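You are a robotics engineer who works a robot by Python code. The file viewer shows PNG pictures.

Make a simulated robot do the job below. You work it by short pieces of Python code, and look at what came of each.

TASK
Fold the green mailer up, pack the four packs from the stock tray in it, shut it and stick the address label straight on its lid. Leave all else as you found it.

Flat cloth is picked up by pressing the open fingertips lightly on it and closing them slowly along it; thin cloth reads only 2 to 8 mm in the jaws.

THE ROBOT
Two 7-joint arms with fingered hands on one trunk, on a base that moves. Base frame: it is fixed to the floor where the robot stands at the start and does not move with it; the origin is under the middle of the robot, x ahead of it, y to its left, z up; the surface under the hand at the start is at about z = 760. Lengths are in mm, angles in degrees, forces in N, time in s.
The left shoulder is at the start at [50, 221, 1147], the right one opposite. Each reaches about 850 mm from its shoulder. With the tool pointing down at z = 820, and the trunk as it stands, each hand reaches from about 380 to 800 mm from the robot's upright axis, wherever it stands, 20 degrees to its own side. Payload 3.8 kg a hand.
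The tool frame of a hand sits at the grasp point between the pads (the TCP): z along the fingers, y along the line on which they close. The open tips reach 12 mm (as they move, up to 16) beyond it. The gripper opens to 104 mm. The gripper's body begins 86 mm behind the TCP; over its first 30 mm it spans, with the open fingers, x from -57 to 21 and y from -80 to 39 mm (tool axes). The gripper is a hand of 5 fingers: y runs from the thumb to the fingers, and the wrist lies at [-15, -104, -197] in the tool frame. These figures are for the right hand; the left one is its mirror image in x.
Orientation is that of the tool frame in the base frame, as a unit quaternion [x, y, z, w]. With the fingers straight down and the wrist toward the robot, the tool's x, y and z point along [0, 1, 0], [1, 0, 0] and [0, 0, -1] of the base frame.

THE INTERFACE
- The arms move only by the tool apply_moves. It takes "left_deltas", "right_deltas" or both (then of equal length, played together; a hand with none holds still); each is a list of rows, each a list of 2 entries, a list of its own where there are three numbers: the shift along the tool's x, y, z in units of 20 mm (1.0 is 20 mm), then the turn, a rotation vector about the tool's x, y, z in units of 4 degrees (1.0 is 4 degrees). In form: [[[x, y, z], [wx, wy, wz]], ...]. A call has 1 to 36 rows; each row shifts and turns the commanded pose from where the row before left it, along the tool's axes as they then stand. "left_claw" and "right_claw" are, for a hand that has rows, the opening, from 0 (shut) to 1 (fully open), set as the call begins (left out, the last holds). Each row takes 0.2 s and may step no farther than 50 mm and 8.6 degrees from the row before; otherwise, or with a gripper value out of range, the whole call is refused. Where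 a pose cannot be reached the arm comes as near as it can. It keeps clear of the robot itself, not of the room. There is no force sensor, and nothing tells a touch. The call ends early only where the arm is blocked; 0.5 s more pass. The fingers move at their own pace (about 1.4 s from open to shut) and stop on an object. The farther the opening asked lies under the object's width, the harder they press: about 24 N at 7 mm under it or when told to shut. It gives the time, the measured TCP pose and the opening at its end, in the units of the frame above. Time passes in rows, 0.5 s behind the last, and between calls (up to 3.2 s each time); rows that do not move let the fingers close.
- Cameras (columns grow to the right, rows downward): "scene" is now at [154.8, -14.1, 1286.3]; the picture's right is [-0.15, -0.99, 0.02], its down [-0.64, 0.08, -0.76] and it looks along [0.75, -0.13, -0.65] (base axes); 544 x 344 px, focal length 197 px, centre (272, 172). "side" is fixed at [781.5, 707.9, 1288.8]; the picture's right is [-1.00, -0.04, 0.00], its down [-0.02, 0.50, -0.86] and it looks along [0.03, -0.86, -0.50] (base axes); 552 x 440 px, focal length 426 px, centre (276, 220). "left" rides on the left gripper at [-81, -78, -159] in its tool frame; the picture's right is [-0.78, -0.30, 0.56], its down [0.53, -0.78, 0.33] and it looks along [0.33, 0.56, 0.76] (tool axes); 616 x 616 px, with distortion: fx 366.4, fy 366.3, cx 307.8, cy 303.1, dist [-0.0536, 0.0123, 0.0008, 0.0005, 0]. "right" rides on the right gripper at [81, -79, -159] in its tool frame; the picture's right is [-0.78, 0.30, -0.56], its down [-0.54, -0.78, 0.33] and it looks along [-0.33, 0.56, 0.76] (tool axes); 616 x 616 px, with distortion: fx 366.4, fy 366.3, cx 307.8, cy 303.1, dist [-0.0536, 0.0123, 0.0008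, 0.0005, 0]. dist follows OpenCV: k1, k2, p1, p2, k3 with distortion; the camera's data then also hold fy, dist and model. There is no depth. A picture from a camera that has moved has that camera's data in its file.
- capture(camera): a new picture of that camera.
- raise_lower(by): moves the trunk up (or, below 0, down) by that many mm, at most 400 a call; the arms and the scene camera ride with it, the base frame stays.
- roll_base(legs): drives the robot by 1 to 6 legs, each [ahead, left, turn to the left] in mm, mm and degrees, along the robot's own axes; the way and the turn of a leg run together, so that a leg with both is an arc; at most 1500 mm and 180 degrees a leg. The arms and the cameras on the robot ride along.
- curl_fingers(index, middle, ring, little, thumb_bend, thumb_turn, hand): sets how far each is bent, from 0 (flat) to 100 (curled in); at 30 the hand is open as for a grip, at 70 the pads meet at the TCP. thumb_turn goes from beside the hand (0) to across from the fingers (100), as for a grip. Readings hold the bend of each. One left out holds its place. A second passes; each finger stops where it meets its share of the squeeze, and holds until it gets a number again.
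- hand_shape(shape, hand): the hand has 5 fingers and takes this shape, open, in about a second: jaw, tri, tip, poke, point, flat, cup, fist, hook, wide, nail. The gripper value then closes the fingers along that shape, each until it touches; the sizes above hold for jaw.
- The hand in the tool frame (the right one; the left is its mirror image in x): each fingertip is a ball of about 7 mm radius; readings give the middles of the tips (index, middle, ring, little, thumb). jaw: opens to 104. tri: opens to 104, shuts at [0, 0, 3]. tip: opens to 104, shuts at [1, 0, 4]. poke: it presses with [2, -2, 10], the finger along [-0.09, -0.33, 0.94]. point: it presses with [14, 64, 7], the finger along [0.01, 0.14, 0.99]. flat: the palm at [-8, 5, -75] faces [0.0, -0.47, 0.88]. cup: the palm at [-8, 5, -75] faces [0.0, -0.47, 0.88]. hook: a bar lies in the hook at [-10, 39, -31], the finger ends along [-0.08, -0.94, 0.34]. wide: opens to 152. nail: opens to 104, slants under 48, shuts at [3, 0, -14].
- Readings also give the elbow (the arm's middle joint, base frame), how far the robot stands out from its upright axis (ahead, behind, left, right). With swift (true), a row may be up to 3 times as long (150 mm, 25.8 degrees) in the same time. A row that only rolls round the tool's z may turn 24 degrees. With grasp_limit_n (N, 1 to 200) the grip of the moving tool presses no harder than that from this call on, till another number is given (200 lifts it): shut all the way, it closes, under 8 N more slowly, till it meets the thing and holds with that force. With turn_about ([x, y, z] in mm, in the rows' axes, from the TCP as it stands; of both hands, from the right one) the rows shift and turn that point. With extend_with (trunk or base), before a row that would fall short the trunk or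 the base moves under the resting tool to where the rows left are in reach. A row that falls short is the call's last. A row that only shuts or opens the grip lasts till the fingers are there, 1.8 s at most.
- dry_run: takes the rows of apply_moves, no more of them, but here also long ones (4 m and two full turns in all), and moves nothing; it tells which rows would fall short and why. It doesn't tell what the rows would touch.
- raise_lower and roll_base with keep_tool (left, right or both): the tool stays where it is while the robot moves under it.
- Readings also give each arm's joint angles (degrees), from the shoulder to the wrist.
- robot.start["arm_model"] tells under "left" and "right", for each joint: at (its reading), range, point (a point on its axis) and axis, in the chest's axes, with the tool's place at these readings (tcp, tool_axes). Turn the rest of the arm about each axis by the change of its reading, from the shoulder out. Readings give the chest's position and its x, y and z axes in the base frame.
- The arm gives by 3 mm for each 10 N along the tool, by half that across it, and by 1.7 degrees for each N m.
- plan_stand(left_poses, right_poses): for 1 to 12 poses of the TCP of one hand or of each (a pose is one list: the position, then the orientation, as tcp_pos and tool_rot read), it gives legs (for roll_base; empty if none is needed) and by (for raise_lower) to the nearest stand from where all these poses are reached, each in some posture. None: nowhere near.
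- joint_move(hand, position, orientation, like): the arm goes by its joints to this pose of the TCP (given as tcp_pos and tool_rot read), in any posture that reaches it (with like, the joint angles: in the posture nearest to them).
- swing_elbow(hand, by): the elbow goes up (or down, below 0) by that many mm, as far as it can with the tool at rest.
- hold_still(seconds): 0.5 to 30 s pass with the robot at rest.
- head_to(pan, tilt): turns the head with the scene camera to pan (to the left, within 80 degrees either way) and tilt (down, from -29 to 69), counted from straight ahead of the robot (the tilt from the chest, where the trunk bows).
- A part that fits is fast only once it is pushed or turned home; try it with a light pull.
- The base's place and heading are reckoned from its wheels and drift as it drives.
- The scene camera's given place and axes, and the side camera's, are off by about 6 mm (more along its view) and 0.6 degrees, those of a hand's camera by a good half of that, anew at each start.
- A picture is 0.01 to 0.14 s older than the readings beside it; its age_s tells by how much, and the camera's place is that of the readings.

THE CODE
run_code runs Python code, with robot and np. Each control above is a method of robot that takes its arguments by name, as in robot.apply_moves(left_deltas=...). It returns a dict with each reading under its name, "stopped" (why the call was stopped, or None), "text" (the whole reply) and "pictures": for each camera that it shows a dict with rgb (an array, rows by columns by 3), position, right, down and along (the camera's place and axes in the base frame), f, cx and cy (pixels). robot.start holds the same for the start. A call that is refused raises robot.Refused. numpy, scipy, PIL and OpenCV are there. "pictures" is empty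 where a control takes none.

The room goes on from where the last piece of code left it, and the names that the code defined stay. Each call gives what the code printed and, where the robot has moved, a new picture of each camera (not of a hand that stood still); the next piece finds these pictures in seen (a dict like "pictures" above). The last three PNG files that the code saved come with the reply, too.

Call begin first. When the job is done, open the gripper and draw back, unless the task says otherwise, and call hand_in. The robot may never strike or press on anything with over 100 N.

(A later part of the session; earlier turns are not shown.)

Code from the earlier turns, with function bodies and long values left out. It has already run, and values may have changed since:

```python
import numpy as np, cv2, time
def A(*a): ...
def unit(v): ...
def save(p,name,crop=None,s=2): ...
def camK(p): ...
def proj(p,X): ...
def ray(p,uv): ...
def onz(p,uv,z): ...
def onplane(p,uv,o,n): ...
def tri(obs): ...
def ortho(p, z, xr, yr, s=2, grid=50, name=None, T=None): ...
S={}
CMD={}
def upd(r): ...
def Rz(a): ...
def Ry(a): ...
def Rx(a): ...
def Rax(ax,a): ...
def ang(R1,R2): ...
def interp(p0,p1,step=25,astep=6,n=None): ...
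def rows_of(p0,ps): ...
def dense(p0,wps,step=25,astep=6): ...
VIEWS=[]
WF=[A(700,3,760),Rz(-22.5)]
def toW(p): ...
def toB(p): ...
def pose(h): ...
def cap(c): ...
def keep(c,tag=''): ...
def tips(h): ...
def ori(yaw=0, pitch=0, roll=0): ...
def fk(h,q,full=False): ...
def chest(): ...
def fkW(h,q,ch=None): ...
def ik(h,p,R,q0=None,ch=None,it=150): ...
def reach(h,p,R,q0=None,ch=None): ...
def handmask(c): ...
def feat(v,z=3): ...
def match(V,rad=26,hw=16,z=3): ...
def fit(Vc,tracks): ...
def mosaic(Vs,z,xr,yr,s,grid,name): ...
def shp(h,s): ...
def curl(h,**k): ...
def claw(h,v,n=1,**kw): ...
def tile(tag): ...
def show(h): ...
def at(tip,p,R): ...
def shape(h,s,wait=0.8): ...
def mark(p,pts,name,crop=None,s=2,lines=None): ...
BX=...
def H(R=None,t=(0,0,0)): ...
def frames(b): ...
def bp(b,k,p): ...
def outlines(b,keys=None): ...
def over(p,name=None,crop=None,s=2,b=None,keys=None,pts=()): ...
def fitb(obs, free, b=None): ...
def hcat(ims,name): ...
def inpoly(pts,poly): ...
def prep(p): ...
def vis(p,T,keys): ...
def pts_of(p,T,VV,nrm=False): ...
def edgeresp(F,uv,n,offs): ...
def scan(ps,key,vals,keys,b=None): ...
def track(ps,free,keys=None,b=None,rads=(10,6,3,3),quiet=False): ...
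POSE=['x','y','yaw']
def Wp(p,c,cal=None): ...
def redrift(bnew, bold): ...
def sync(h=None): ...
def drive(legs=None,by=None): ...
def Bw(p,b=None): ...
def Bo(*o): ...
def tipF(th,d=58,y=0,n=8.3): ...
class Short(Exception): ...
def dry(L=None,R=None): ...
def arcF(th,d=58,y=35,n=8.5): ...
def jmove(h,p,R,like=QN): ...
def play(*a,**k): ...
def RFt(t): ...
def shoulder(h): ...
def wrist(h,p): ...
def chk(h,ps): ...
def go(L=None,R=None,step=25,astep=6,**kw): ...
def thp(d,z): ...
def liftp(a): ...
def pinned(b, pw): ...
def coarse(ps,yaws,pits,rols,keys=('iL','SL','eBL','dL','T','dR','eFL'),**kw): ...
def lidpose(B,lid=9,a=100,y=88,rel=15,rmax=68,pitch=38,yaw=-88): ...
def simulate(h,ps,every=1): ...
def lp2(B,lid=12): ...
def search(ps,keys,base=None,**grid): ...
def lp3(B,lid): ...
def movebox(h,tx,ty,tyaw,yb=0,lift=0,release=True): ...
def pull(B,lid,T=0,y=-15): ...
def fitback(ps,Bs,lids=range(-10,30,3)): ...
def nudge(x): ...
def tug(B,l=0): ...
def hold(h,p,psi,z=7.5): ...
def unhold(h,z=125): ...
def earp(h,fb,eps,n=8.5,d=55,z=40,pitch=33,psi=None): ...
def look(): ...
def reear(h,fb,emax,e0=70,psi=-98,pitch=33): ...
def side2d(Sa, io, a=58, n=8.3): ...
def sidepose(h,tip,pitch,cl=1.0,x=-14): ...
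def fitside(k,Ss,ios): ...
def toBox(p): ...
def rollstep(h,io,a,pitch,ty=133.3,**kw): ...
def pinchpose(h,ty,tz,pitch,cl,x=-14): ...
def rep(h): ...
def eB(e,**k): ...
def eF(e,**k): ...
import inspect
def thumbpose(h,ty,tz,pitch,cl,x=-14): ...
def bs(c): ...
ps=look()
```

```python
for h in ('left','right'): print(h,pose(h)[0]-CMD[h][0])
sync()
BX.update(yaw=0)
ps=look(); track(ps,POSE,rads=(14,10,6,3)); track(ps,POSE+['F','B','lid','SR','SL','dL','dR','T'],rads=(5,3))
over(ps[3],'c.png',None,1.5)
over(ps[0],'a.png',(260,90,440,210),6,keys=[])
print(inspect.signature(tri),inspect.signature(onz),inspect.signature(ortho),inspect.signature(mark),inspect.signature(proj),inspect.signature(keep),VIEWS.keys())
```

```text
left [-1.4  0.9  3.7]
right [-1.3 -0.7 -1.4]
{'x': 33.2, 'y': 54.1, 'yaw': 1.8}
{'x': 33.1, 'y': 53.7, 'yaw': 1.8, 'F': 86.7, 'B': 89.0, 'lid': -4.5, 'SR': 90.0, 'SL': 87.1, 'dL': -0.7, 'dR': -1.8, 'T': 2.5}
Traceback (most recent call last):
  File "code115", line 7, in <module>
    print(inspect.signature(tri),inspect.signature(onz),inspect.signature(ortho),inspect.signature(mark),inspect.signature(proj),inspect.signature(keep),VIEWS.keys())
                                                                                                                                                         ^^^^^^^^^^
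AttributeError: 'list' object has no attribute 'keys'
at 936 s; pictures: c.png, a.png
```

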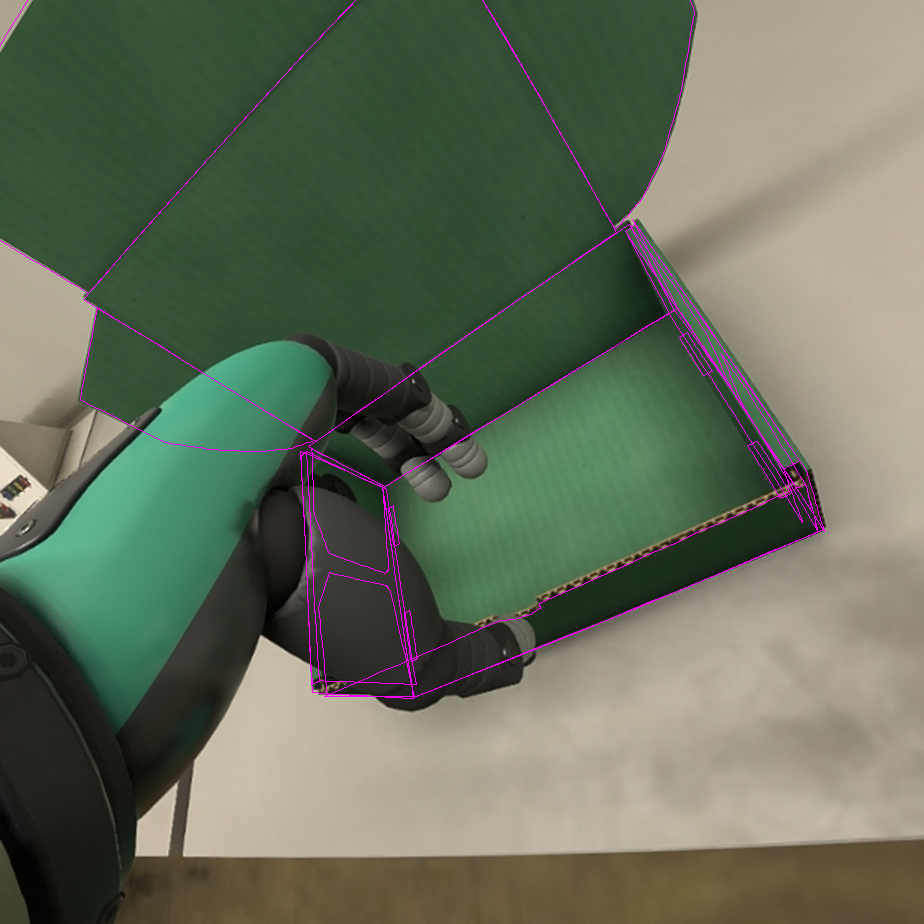

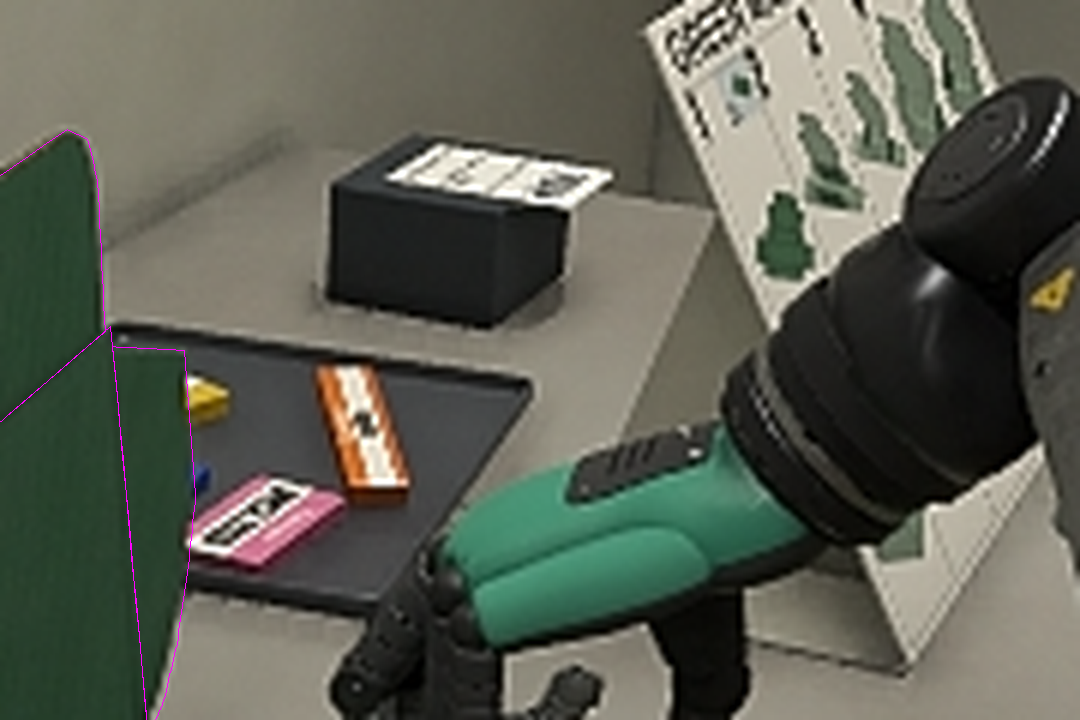

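```python
shape('left','jaw',0.6)
go(L=[(A(-90,60,190),ori(0,0)),(A(-130,230,190),ori(-10,0))],R=[(A(-150,-130,190),ori(10,0))],quiet=True)
drive(by=120)
upd(robot.head_to(pan=-33,tilt=33))
ps=look(); print(S['stands out'],S['chest position'],S['chest axes'],pose('left')[0],pose('right')[0],shoulder('left'))
over(ps[2],'a.png',None,2,keys=[])
```

```text
left jaw [[-6.0, 55.1, 4.4], [10.4, 59.6, 4.5], [28.3, 58.4, 1.2], [42.5, 56.7, -19.0], [-0.3, -59.6, 0.5]]
robot [-588.8   70.7] 0.6000000000000014 chest [-609.5   73.2  527.3] L [-127.2  229.6  309.4] R [-148.3 -130.3  310.4] [535.0, 387.0, 520.0, 534.0] [-359.0, 97.0]
[535.0, 387.0, 520.0, 534.0] [164.4, 300.0, 1287.2] [[0.9275, -0.3729, -0.0271], [0.3731, 0.9278, 0.0], [0.0251, -0.0101, 0.9996]] [-128.7  230.8  309.6] [-148.8 -129.9  313.9] [-567.4  293.8  526.3]
at 945 s; pictures: scene, right, left, side, a.png
```

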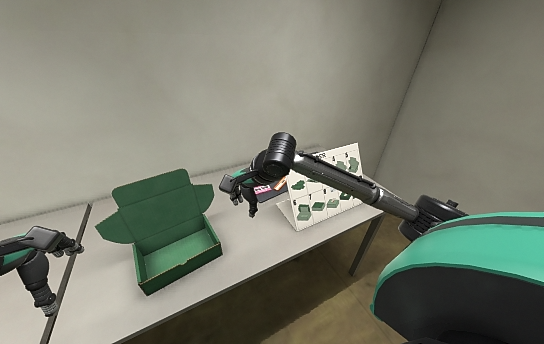

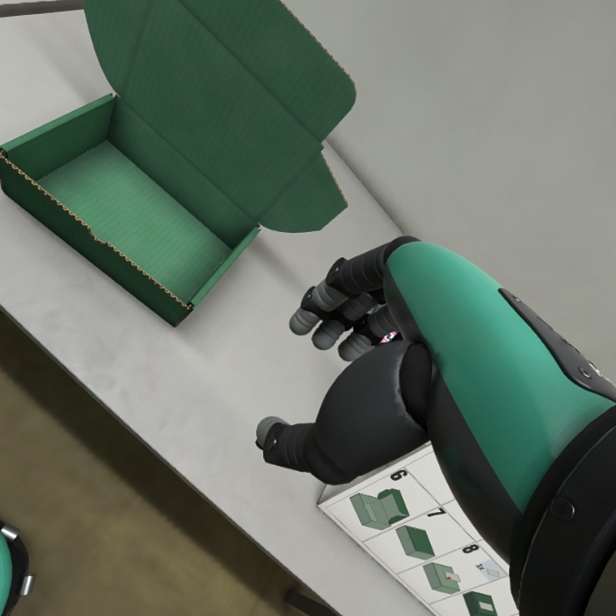

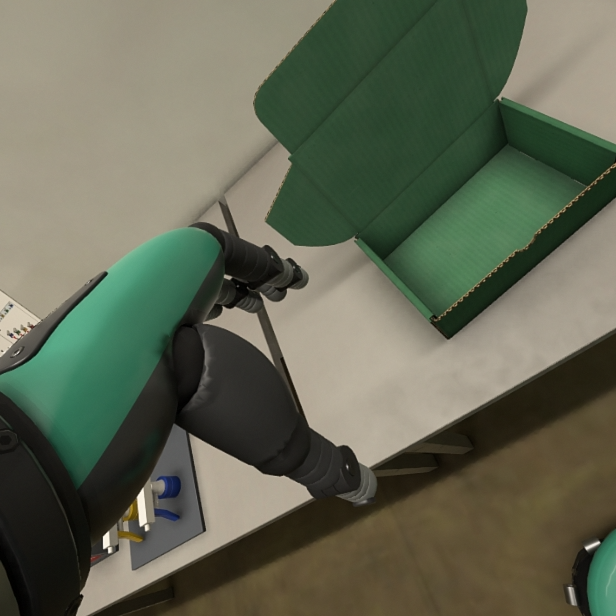

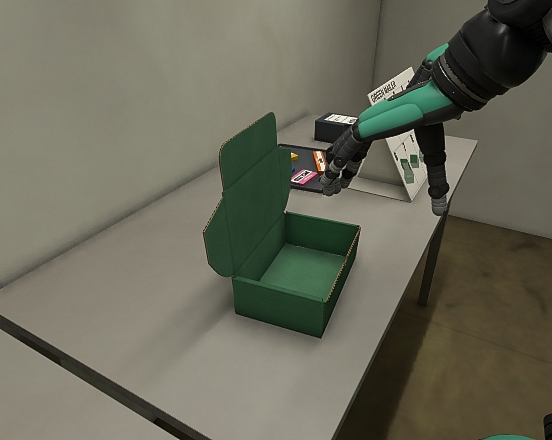

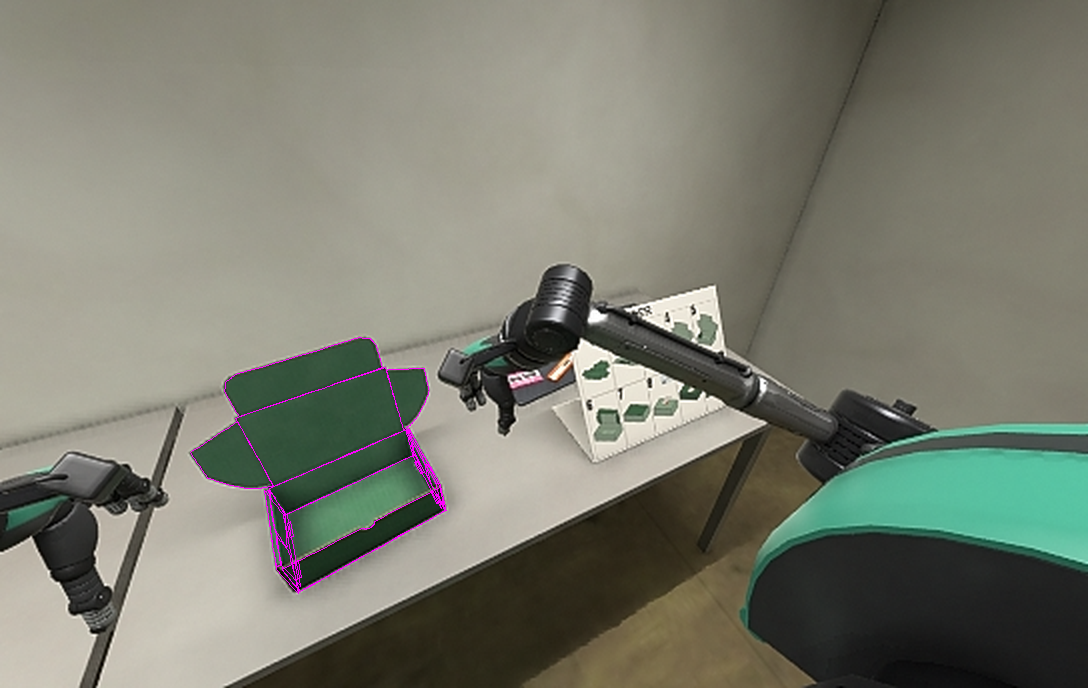

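```python
go(L=[(A(-150,230,350),ori(-10,0))],R=[(A(-165,-130,350),ori(10,0))],quiet=True)
def rpose():
    x,y,hd=S['robot x, y, heading']; p=toW(A(x,y,760)); d=WF[1].T@A(np.cos(np.radians(hd)),np.sin(np.radians(hd)),0)
    return p[:2],np.degrees(np.arctan2(d[1],d[0]))
print(rpose())
def legto(x,y,hd):
    p,h0=rpose(); d=(Rz(-h0)@A(x-p[0],y-p[1],0))[:2]
    return [[float(d[0]),float(d[1]),0.0],[0.0,0.0,float(hd-h0)]]
print(legto(-480,-260,-38))
drive(legs=legto(-480,-260,-38))
upd(robot.head_to(pan=20,tilt=40))
ps=look(); b1=dict(BX); track([ps[2],ps[3]],POSE,b=b1,rads=(14,10,6,3)); print(BX['x'],BX['y'],BX['yaw'])
over(ps[2],'a.png',None,2,b=b1)
```

```text
(array([-588.8,   70.7]), np.float64(-0.6864999423570461))
[[112.75683988102834, -329.335295918218, 0.0], [0.0, 0.0, -37.313500057642955]]
robot [-481.5 -257.3] -36.3 chest [-493.6 -246.4  527.5] L [ -33.  -397.   348.5] R [-263.2 -674.6  351.5] [512.0, 375.0, 524.0, 537.0] [-358.0, 98.0]
{'x': -5.7, 'y': 18.1, 'yaw': 6.8}
33.08943617590611 53.69359905239648 1.8495196396150873
at 954 s; pictures: scene, right, left, side, a.png
```

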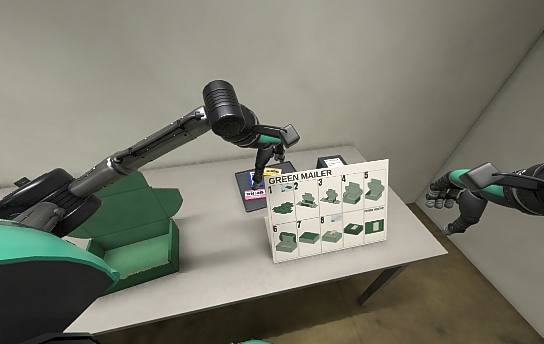

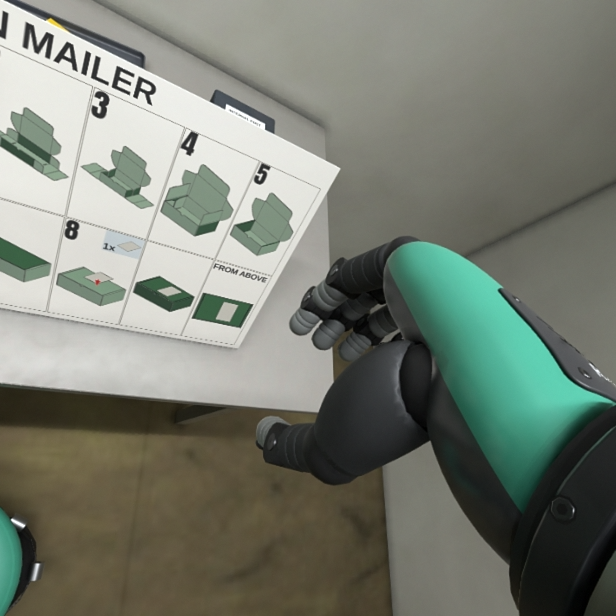

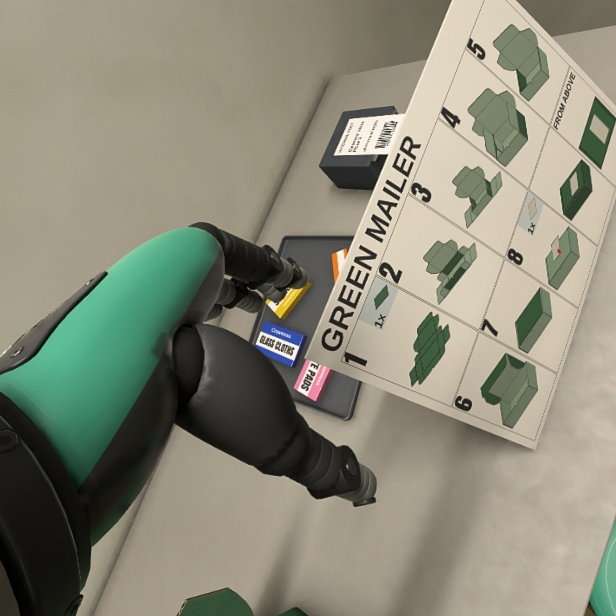

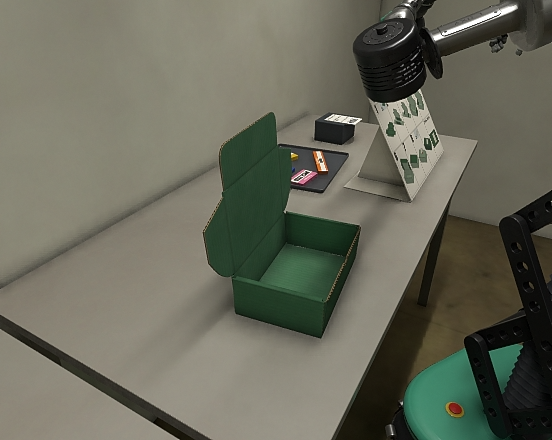

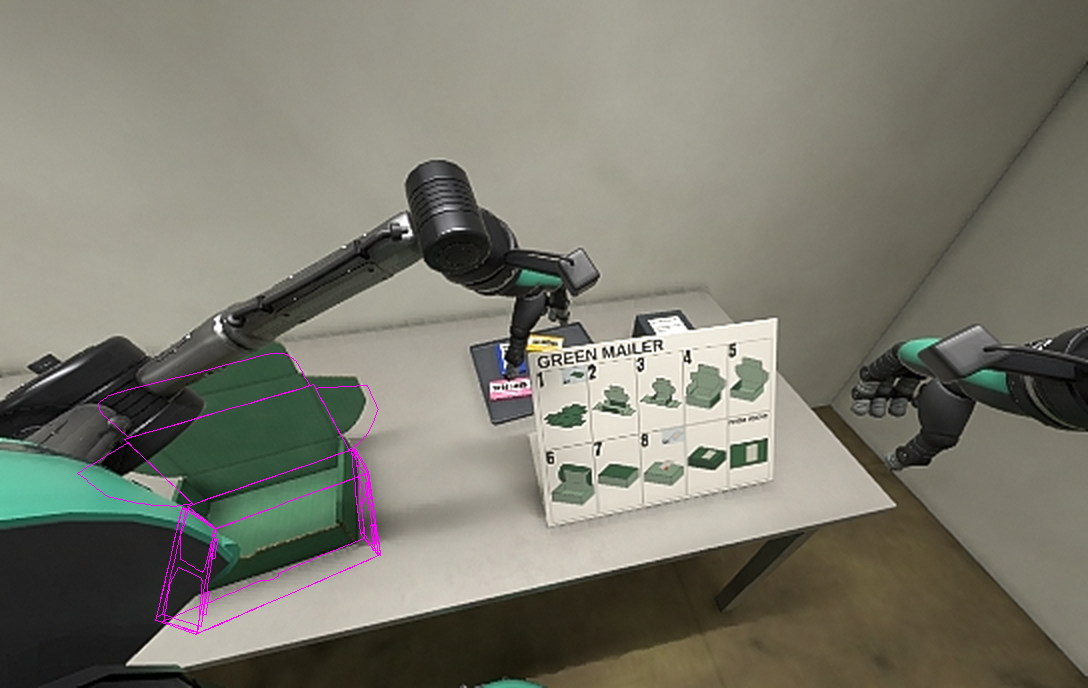

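```python
go(L=[(A(10,-250,330),ori(-30,0)),(A(-10,-200,170),ori(-15,0))],quiet=True)
ps=look(); b1=dict(BX); track([ps[3]],POSE,b=b1,rads=(16,10,6,3)); print(BX['x'],BX['y'],BX['yaw'])
over(ps[3],'a.png',None,1.5,b=b1); over(ps[2],'b.png',None,2,b=b1)
```

```text
{'x': 35.6, 'y': 44.7, 'yaw': 1.4}
33.08943617590611 53.69359905239648 1.8495196396150873
at 960 s; pictures: scene, left, side, a.png, b.png
```

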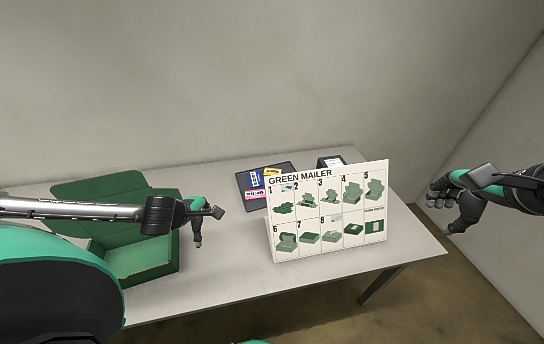

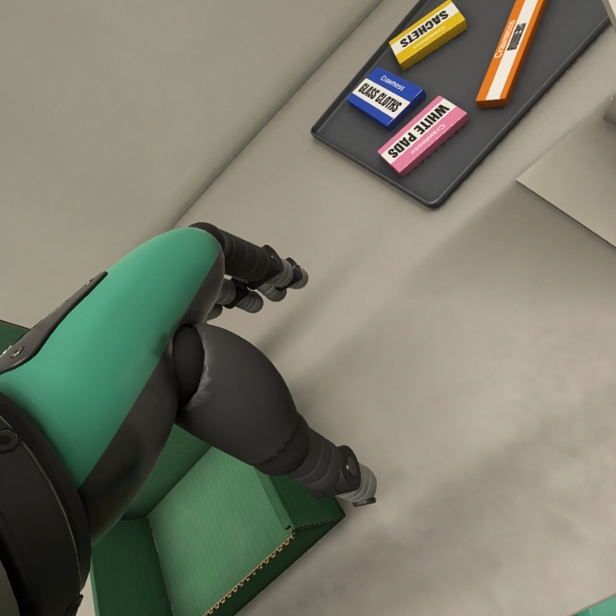

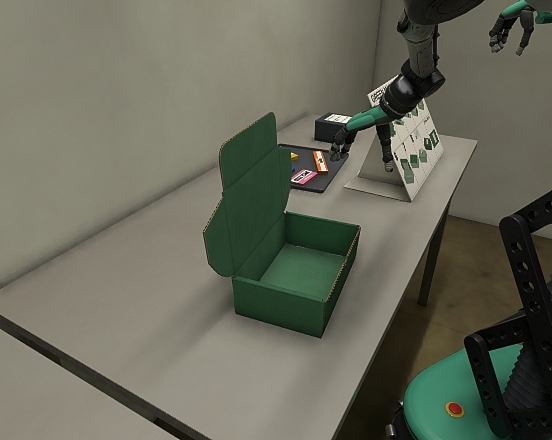

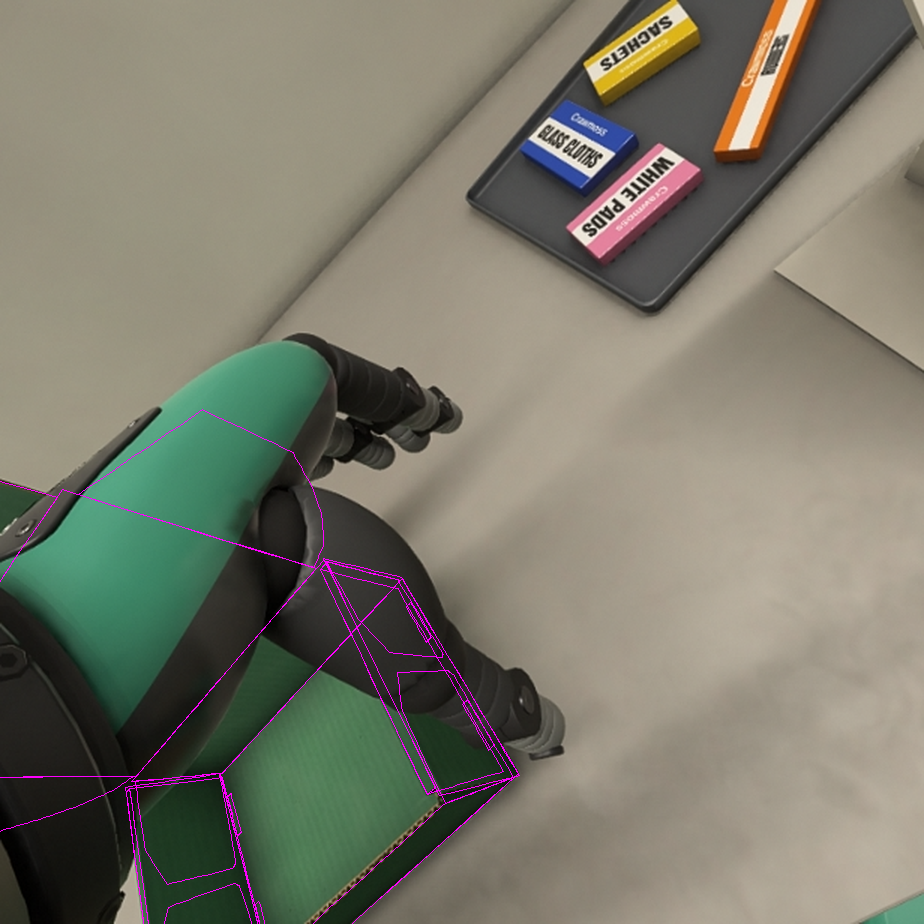

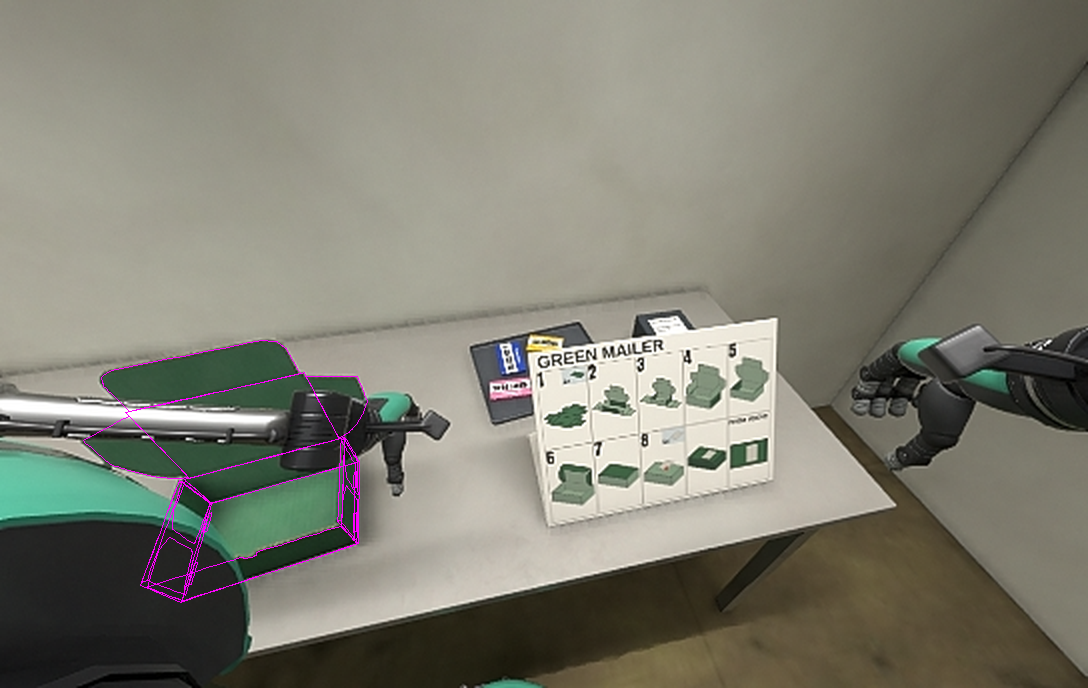

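```python
track([ps[3],ps[2]],POSE,b=b1,rads=(4,3)); redrift(b1,BX)
V1=cap('left')
simulate('left',[(A(150,-260,150),ori(-25,0)),(A(260,-330,140),ori(-30,5))])
go(L=[(A(150,-270,150),ori(-25,0))],quiet=True); V2=cap('left')
go(L=[(A(250,-330,130),ori(-35,5))],quiet=True); V3=cap('left')
print(toW(S['left_elbow']),S['left_joint angles'])
ortho(V2,20,(130,420),(-660,-310),s=3,grid=50,name='a.png'); ortho(V3,20,(130,420),(-660,-310),s=3,grid=50,name='b.png')
```

```text
{'x': 35.7, 'y': 44.8, 'yaw': 1.6}
drift [ 2.4 -8.8  0. ] -0.205101067182208
[ 150. -260.  150.] e 0 q [ 29  68 -45 100  39 -52  50] el [-107.   71.  421.] wr [  62. -202.  347.] cam [  45. -300.  309.]
[ 260. -330.  140.] e 0 q [ 46  45 -48  64  44 -43  25] el [-78. -39. 385.] wr [ 163. -256.  327.] cam [ 140. -354.  292.]
[-79.2 -28.6 385.6] [45.4, 47.7, -49.5, 65.7, 49.7, -40.1, 18.8]
at 966 s; pictures: scene, left, side, a.png, b.png
```

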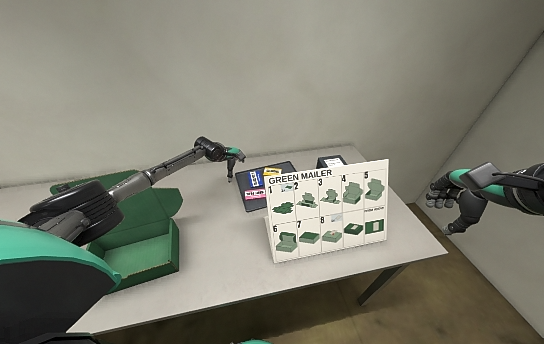

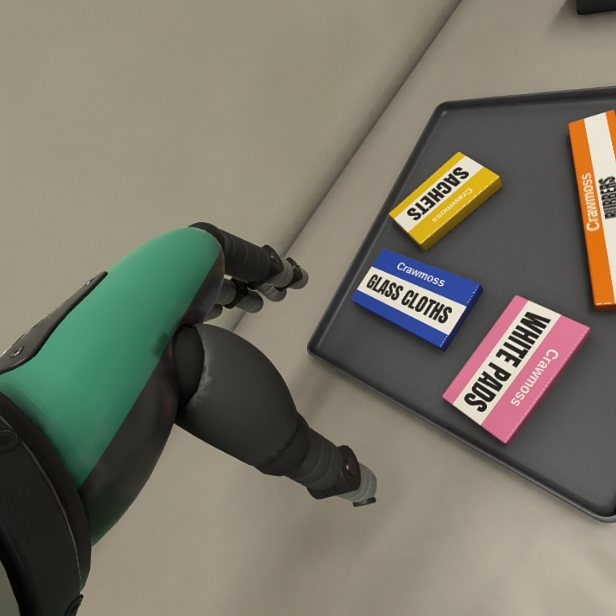

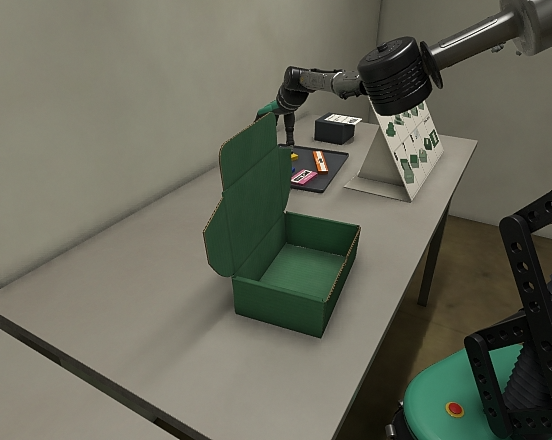

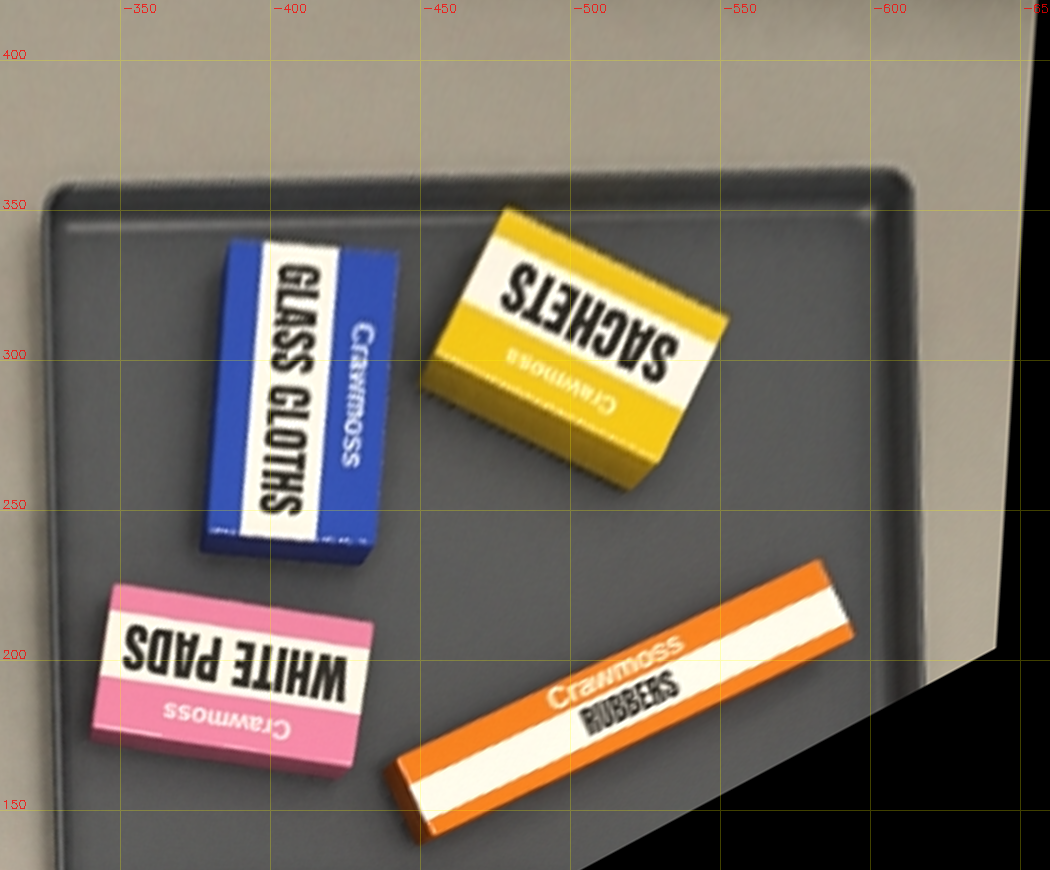

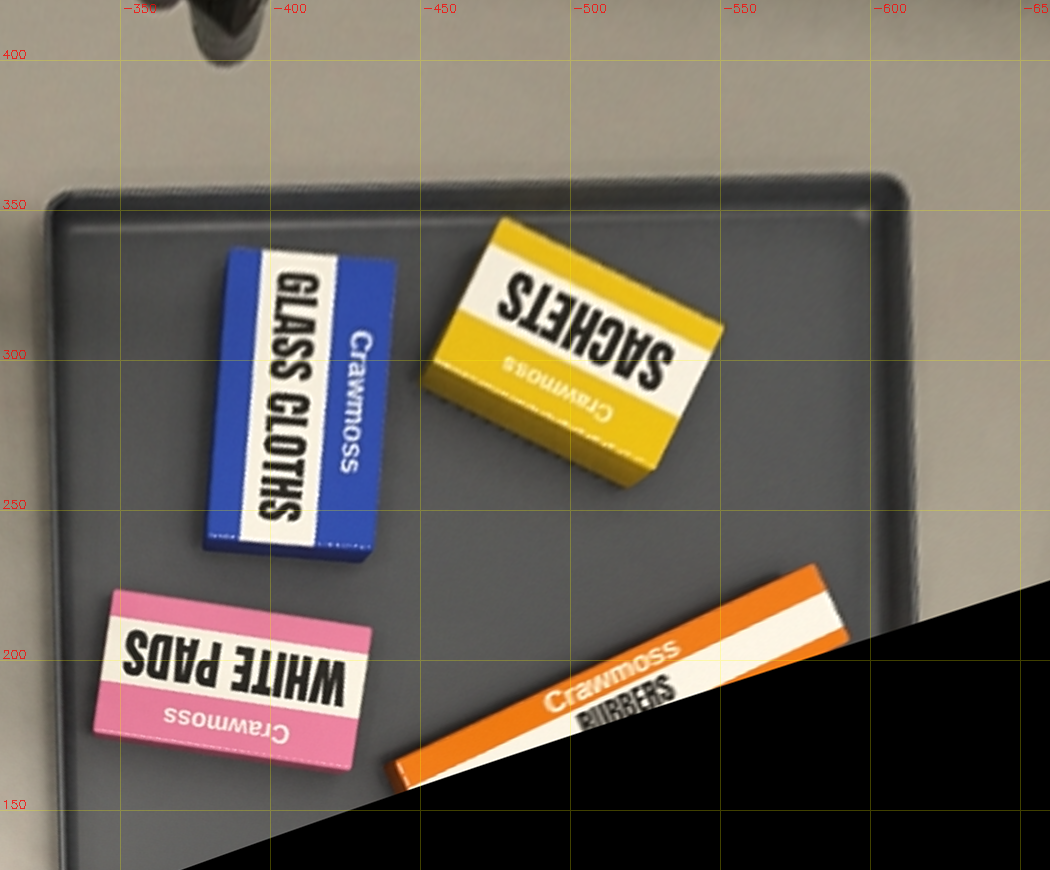

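```python
def o2w(uv): return A(420-uv[1]/3,-310-uv[0]/3,20)
D={'blue':([(231,239),(399,252),(374,544),(208,531)],[(230,248),(396,261),(372,549),(208,537)]),
'yellow':([(506,206),(729,317),(659,463),(436,355)],[(502,217),(724,326),(656,469),(434,362)]),
'pink':([(114,584),(374,623),(352,766),(93,728)],[(114,590),(372,628),(351,768),(95,731)]),
'orange':([(398,760),(821,559),(854,635)],[(395,762),(815,564),(850,639)])}
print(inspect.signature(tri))
for k,(a,b) in D.items():
    for u,v in zip(a,b):
        r=tri([(V2,np.ravel(proj(V2,o2w(u)))),(V3,np.ravel(proj(V3,o2w(v))))]); print(k,r)
mark(V1,[o2w(u) for k in D for u in D[k][0]],'a.png',(300,0,616,230),4)
```

```text
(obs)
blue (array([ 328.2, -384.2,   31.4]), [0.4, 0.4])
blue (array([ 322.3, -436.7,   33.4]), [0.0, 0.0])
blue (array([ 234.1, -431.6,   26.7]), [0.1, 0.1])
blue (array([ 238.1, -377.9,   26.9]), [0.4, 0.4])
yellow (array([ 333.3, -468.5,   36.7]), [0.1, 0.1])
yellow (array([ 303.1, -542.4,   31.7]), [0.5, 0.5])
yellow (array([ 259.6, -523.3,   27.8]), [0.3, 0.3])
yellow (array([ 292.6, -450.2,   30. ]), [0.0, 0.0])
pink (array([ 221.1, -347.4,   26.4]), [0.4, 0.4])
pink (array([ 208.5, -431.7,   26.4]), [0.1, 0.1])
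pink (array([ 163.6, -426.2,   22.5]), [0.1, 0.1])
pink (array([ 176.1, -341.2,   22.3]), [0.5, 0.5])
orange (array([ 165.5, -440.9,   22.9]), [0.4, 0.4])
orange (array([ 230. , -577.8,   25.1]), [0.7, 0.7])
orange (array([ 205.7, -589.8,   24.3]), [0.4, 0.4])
at 966 s; pictures: a.png
```

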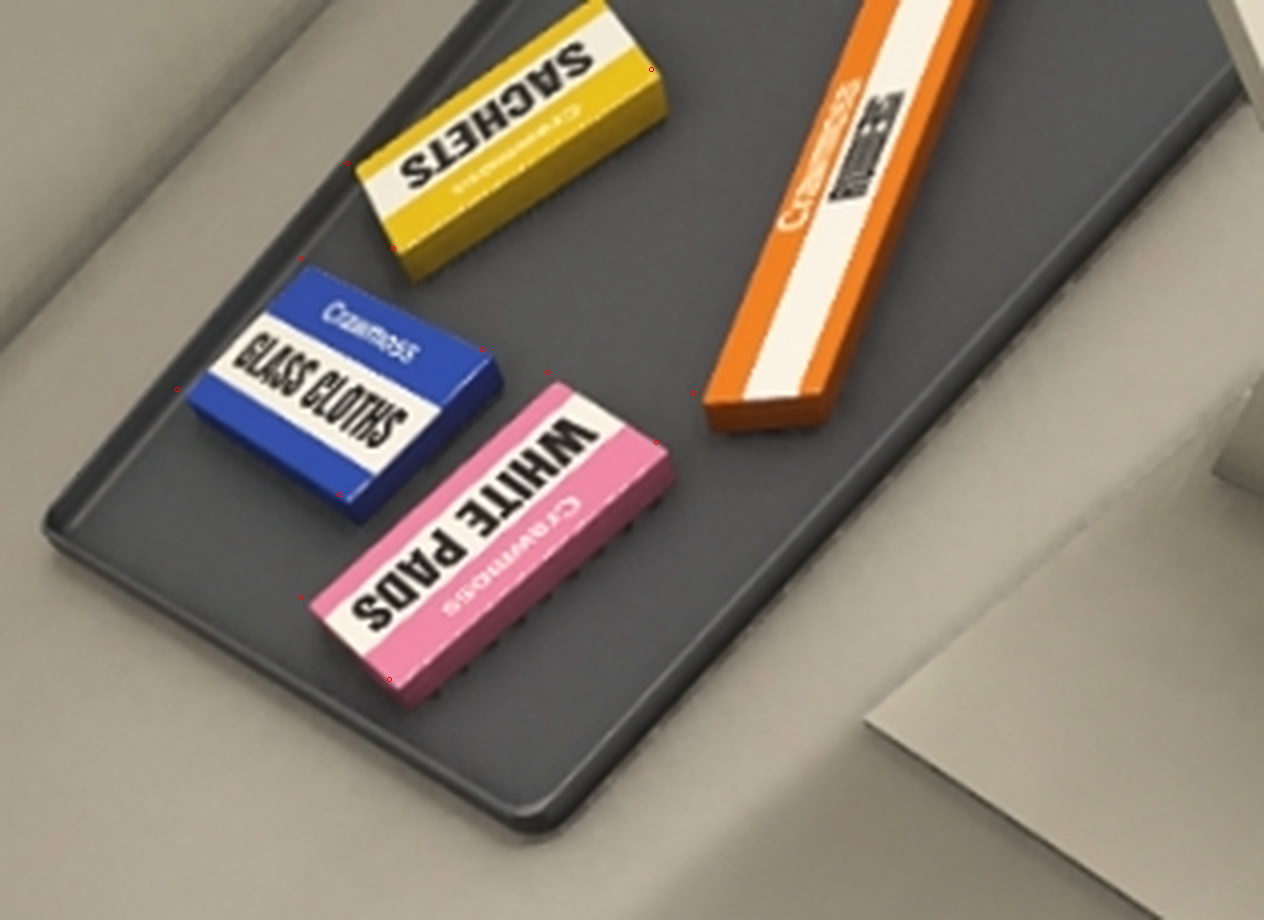

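```python
E={'blue':[(188,398),(309,266),(499,358),(349,504)],'yellow':[(356,171),None,(659,73),(401,253)],'pink':[(310,607),(558,381),(668,450),(399,688)],'orange':[(704,402),None,None]}
Bt={'blue':(3,(361,524)),'pink':(3,(413,708)),'yellow':(3,(415,282)),'orange':(0,(713,433))}
f1=lambda uv:A(300+uv[0]/4-0.375,uv[1]/4-0.375)
PK={}
for k,(a,b) in D.items():
    P=[]
    for u,v,w in zip(a,b,E[k]):
        obs=[(V2,np.ravel(proj(V2,o2w(u)))),(V3,np.ravel(proj(V3,o2w(v))))]+([(V1,f1(w))] if w else [])
        r=tri(obs); print(k,r); P.append(r[0])
    i,uv=Bt[k]; zs=np.arange(-5,25,0.5); e=[np.linalg.norm(np.ravel(proj(V1,A(P[i][0],P[i][1],z)))-f1(uv)) for z in zs]; print('  bottom z',zs[np.argmin(e)],min(e))
    PK[k]=np.array(P)
```

```text
blue (array([ 344.2, -388.6,   13.2]), [2.2, 1.2, 1.4])
blue (array([ 338.7, -444.8,   14.6]), [2.0, 1.1, 0.9])
blue (array([ 241.7, -438.2,   11.6]), [2.2, 1.3, 1.6])
blue (array([ 244.6, -380.5,   14.3]), [1.9, 1.0, 1.0])
  bottom z 4.5 0.4781599607230871
yellow (array([ 353.5, -480.7,   15.1]), [2.1, 1.2, 0.9])
yellow (array([ 303.1, -542.4,   31.7]), [0.5, 0.5])
yellow (array([ 266.1, -531.4,   17.2]), [1.4, 0.9, 0.7])
yellow (array([ 302.5, -456.6,   16.8]), [1.5, 0.9, 0.8])
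  bottom z 4.5 0.6276750418594325
pink (array([ 226.2, -348.4,   15.2]), [1.9, 1.0, 1.0])
pink (array([ 213.4, -436.6,   14.5]), [1.8, 1.1, 1.0])
pink (array([ 165.5, -429.4,   14.5]), [1.4, 0.8, 0.8])
pink (array([ 178.1, -341.8,   14.9]), [1.5, 0.8, 0.8])
  bottom z 4.5 0.8070026868761275
orange (array([ 167.5, -444.6,   14.7]), [1.4, 1.0, 0.8])
orange (array([ 230. , -577.8,   25.1]), [0.7, 0.7])
orange (array([ 205.7, -589.8,   24.3]), [0.4, 0.4])
  bottom z 3.0 0.6557488778046817
at 966 s; pictures: none, as the robot has not moved
```

```python
go(L=[(A(120,-250,150),ori(-60,10))],quiet=True); V4=cap('left'); Vs_=cap('side'); Vc=cap('scene')
print(onz(V1,(516,180),1))
B0=[(-105,-380,0),(-150,-791,0),(-3,-799,263),(42,-388,263)]
mark(V4,[A(*b) for b in B0]+[onz(V1,(516,180),1)],'a.png',None,1.5); mark(Vs_,[A(*b) for b in B0]+[onz(V1,(516,180),1)],'b.png',(300,50,460,220),6); mark(Vc,[A(*b) for b in B0],'c.png',(220,130,420,280),5)
```

```text
[  74.5 -395.7    1. ]
at 971 s; pictures: scene, left, side, a.png, b.png, c.png
```

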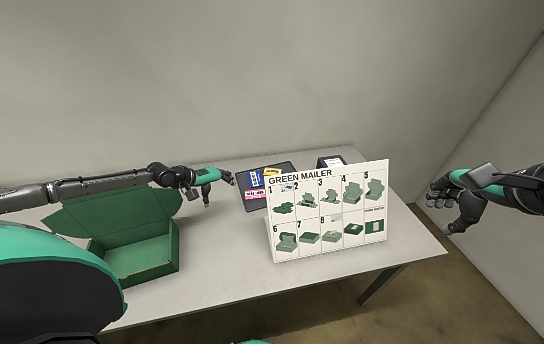

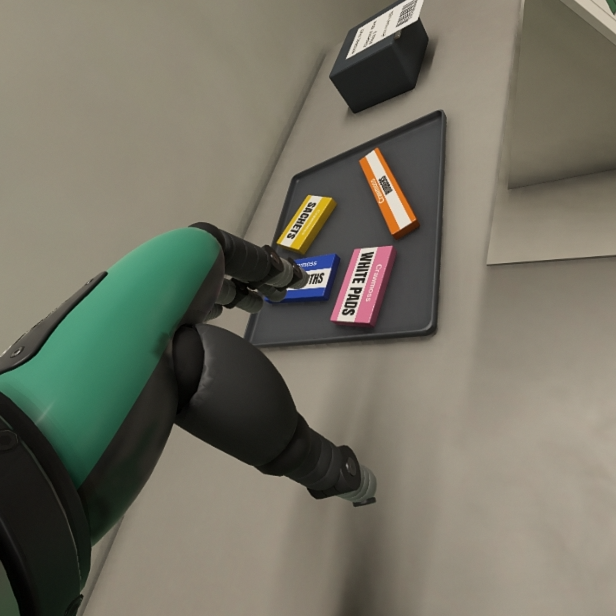

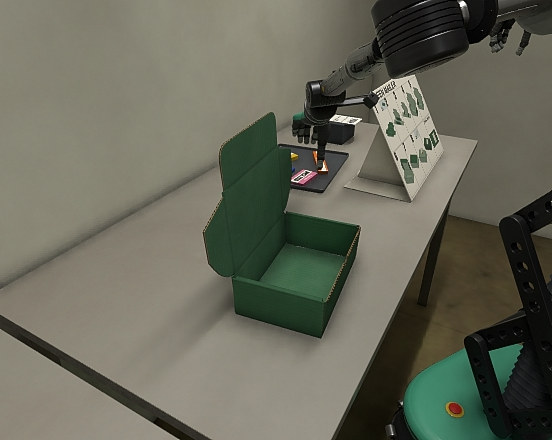

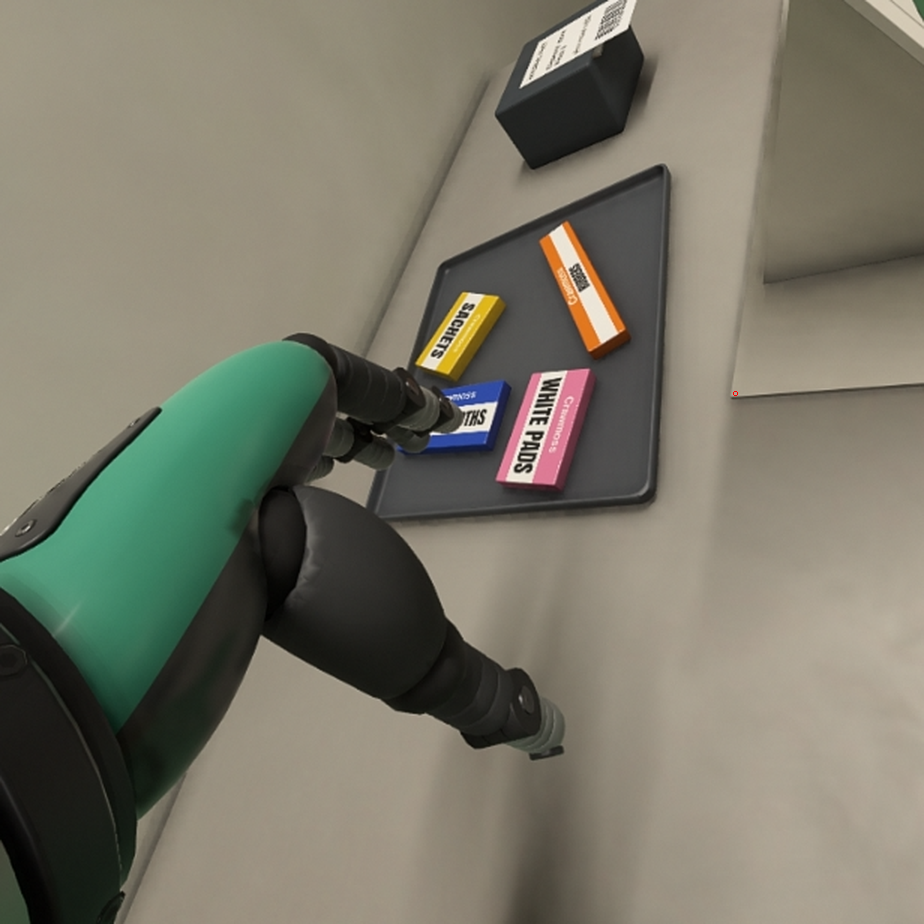

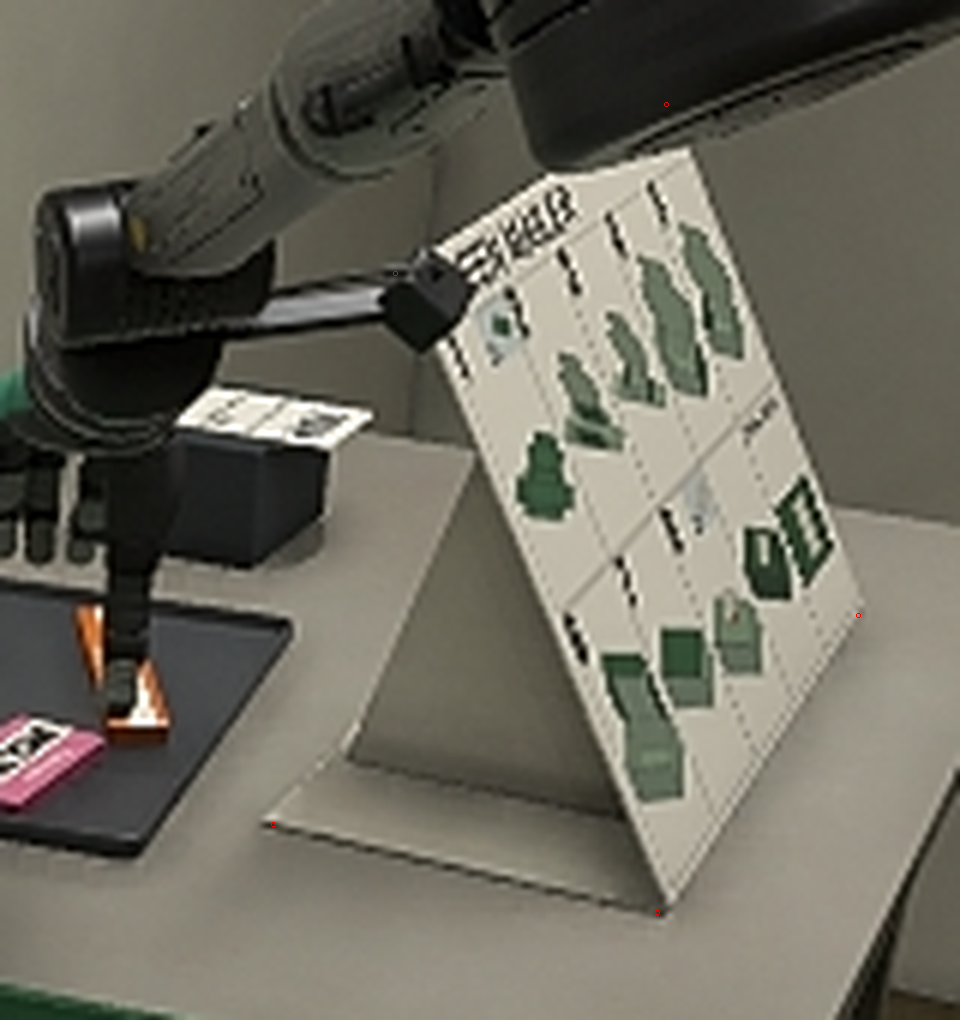

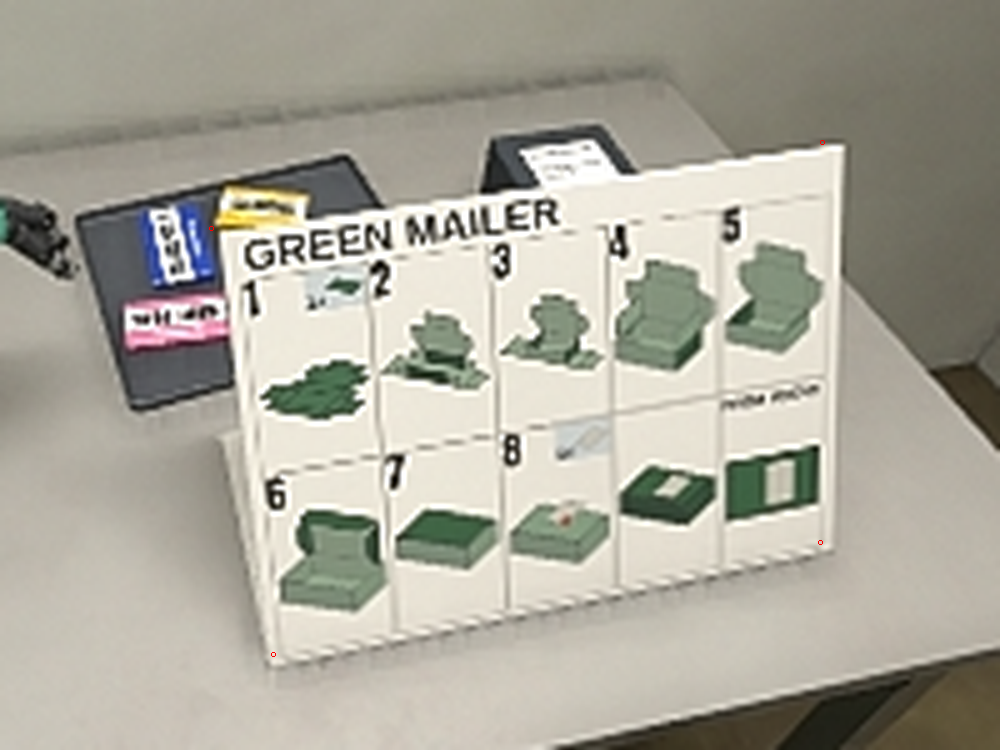

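```python
from scipy.spatial import cKDTree
def boardpts():
    P=[]
    for y in np.arange(-383,-815,-10.):
        dx=0.11*(y+383)
        for t in np.linspace(0,1,31):
            P.append((-110+150*t+dx,y,265*t))
            P.append((75-75*t+dx,y,180*t))
    return np.array(P)
BP=boardpts(); BT=cKDTree(BP)
def armpts(h,q,ch=None):
    r=fkW(h,q) if ch is None else fkW(h,q,ch)
    p,R_,J=r[0],r[1],r[2]; s=-1 if h=='left' else 1
    out=[]
    for t in np.linspace(0,1,6): out.append((J[1]+(J[3]-J[1])*t,70,'upper'))
    out.append((J[3],85,'elbow'))
    for t in np.linspace(0.2,1,8): out.append((J[3]+(J[5]-J[3])*t,48-18*t,'fore'))
    out.append((J[5],55,'wrist')); w=p+R_@A(-15*s,-104,-197); out.append((w,50,'wrist2'))
    out.append((p+R_@A(-15*s,-65,-158),48,'flange')); out.append((p+R_@A(-15*s,-20,-115),42,'palm')); out.append((p+R_@A(-15*s,25,-75),40,'knuckle'))
    out.append((p+R_@A(88*s,-85,-170),28,'cam')); out.append((p+R_@A(0,-45,-60),22,'thumb'))
    return out
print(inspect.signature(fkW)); print(chest())
q=A(S['left_joint angles']); r=fkW('left',q); print(r[0],r[2],wrist('left',CMD['left']))
def clear(h,q,ch=None,T=None):
    a=armpts(h,q,ch); T=T or BT; d=[T.query(p)[0]-r for p,r,_ in a]; i=int(np.argmin(d)); return round(d[i]),a[i][2]
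print(clear('left',q))
```

```text
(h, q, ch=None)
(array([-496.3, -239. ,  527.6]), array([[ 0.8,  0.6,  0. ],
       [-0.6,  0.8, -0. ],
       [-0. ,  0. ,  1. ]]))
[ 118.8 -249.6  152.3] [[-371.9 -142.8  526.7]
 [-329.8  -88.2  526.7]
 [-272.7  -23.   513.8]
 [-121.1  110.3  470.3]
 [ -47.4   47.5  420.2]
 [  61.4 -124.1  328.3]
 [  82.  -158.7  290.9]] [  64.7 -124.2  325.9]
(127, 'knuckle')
at 971 s; pictures: none, as the robot has not moved
```

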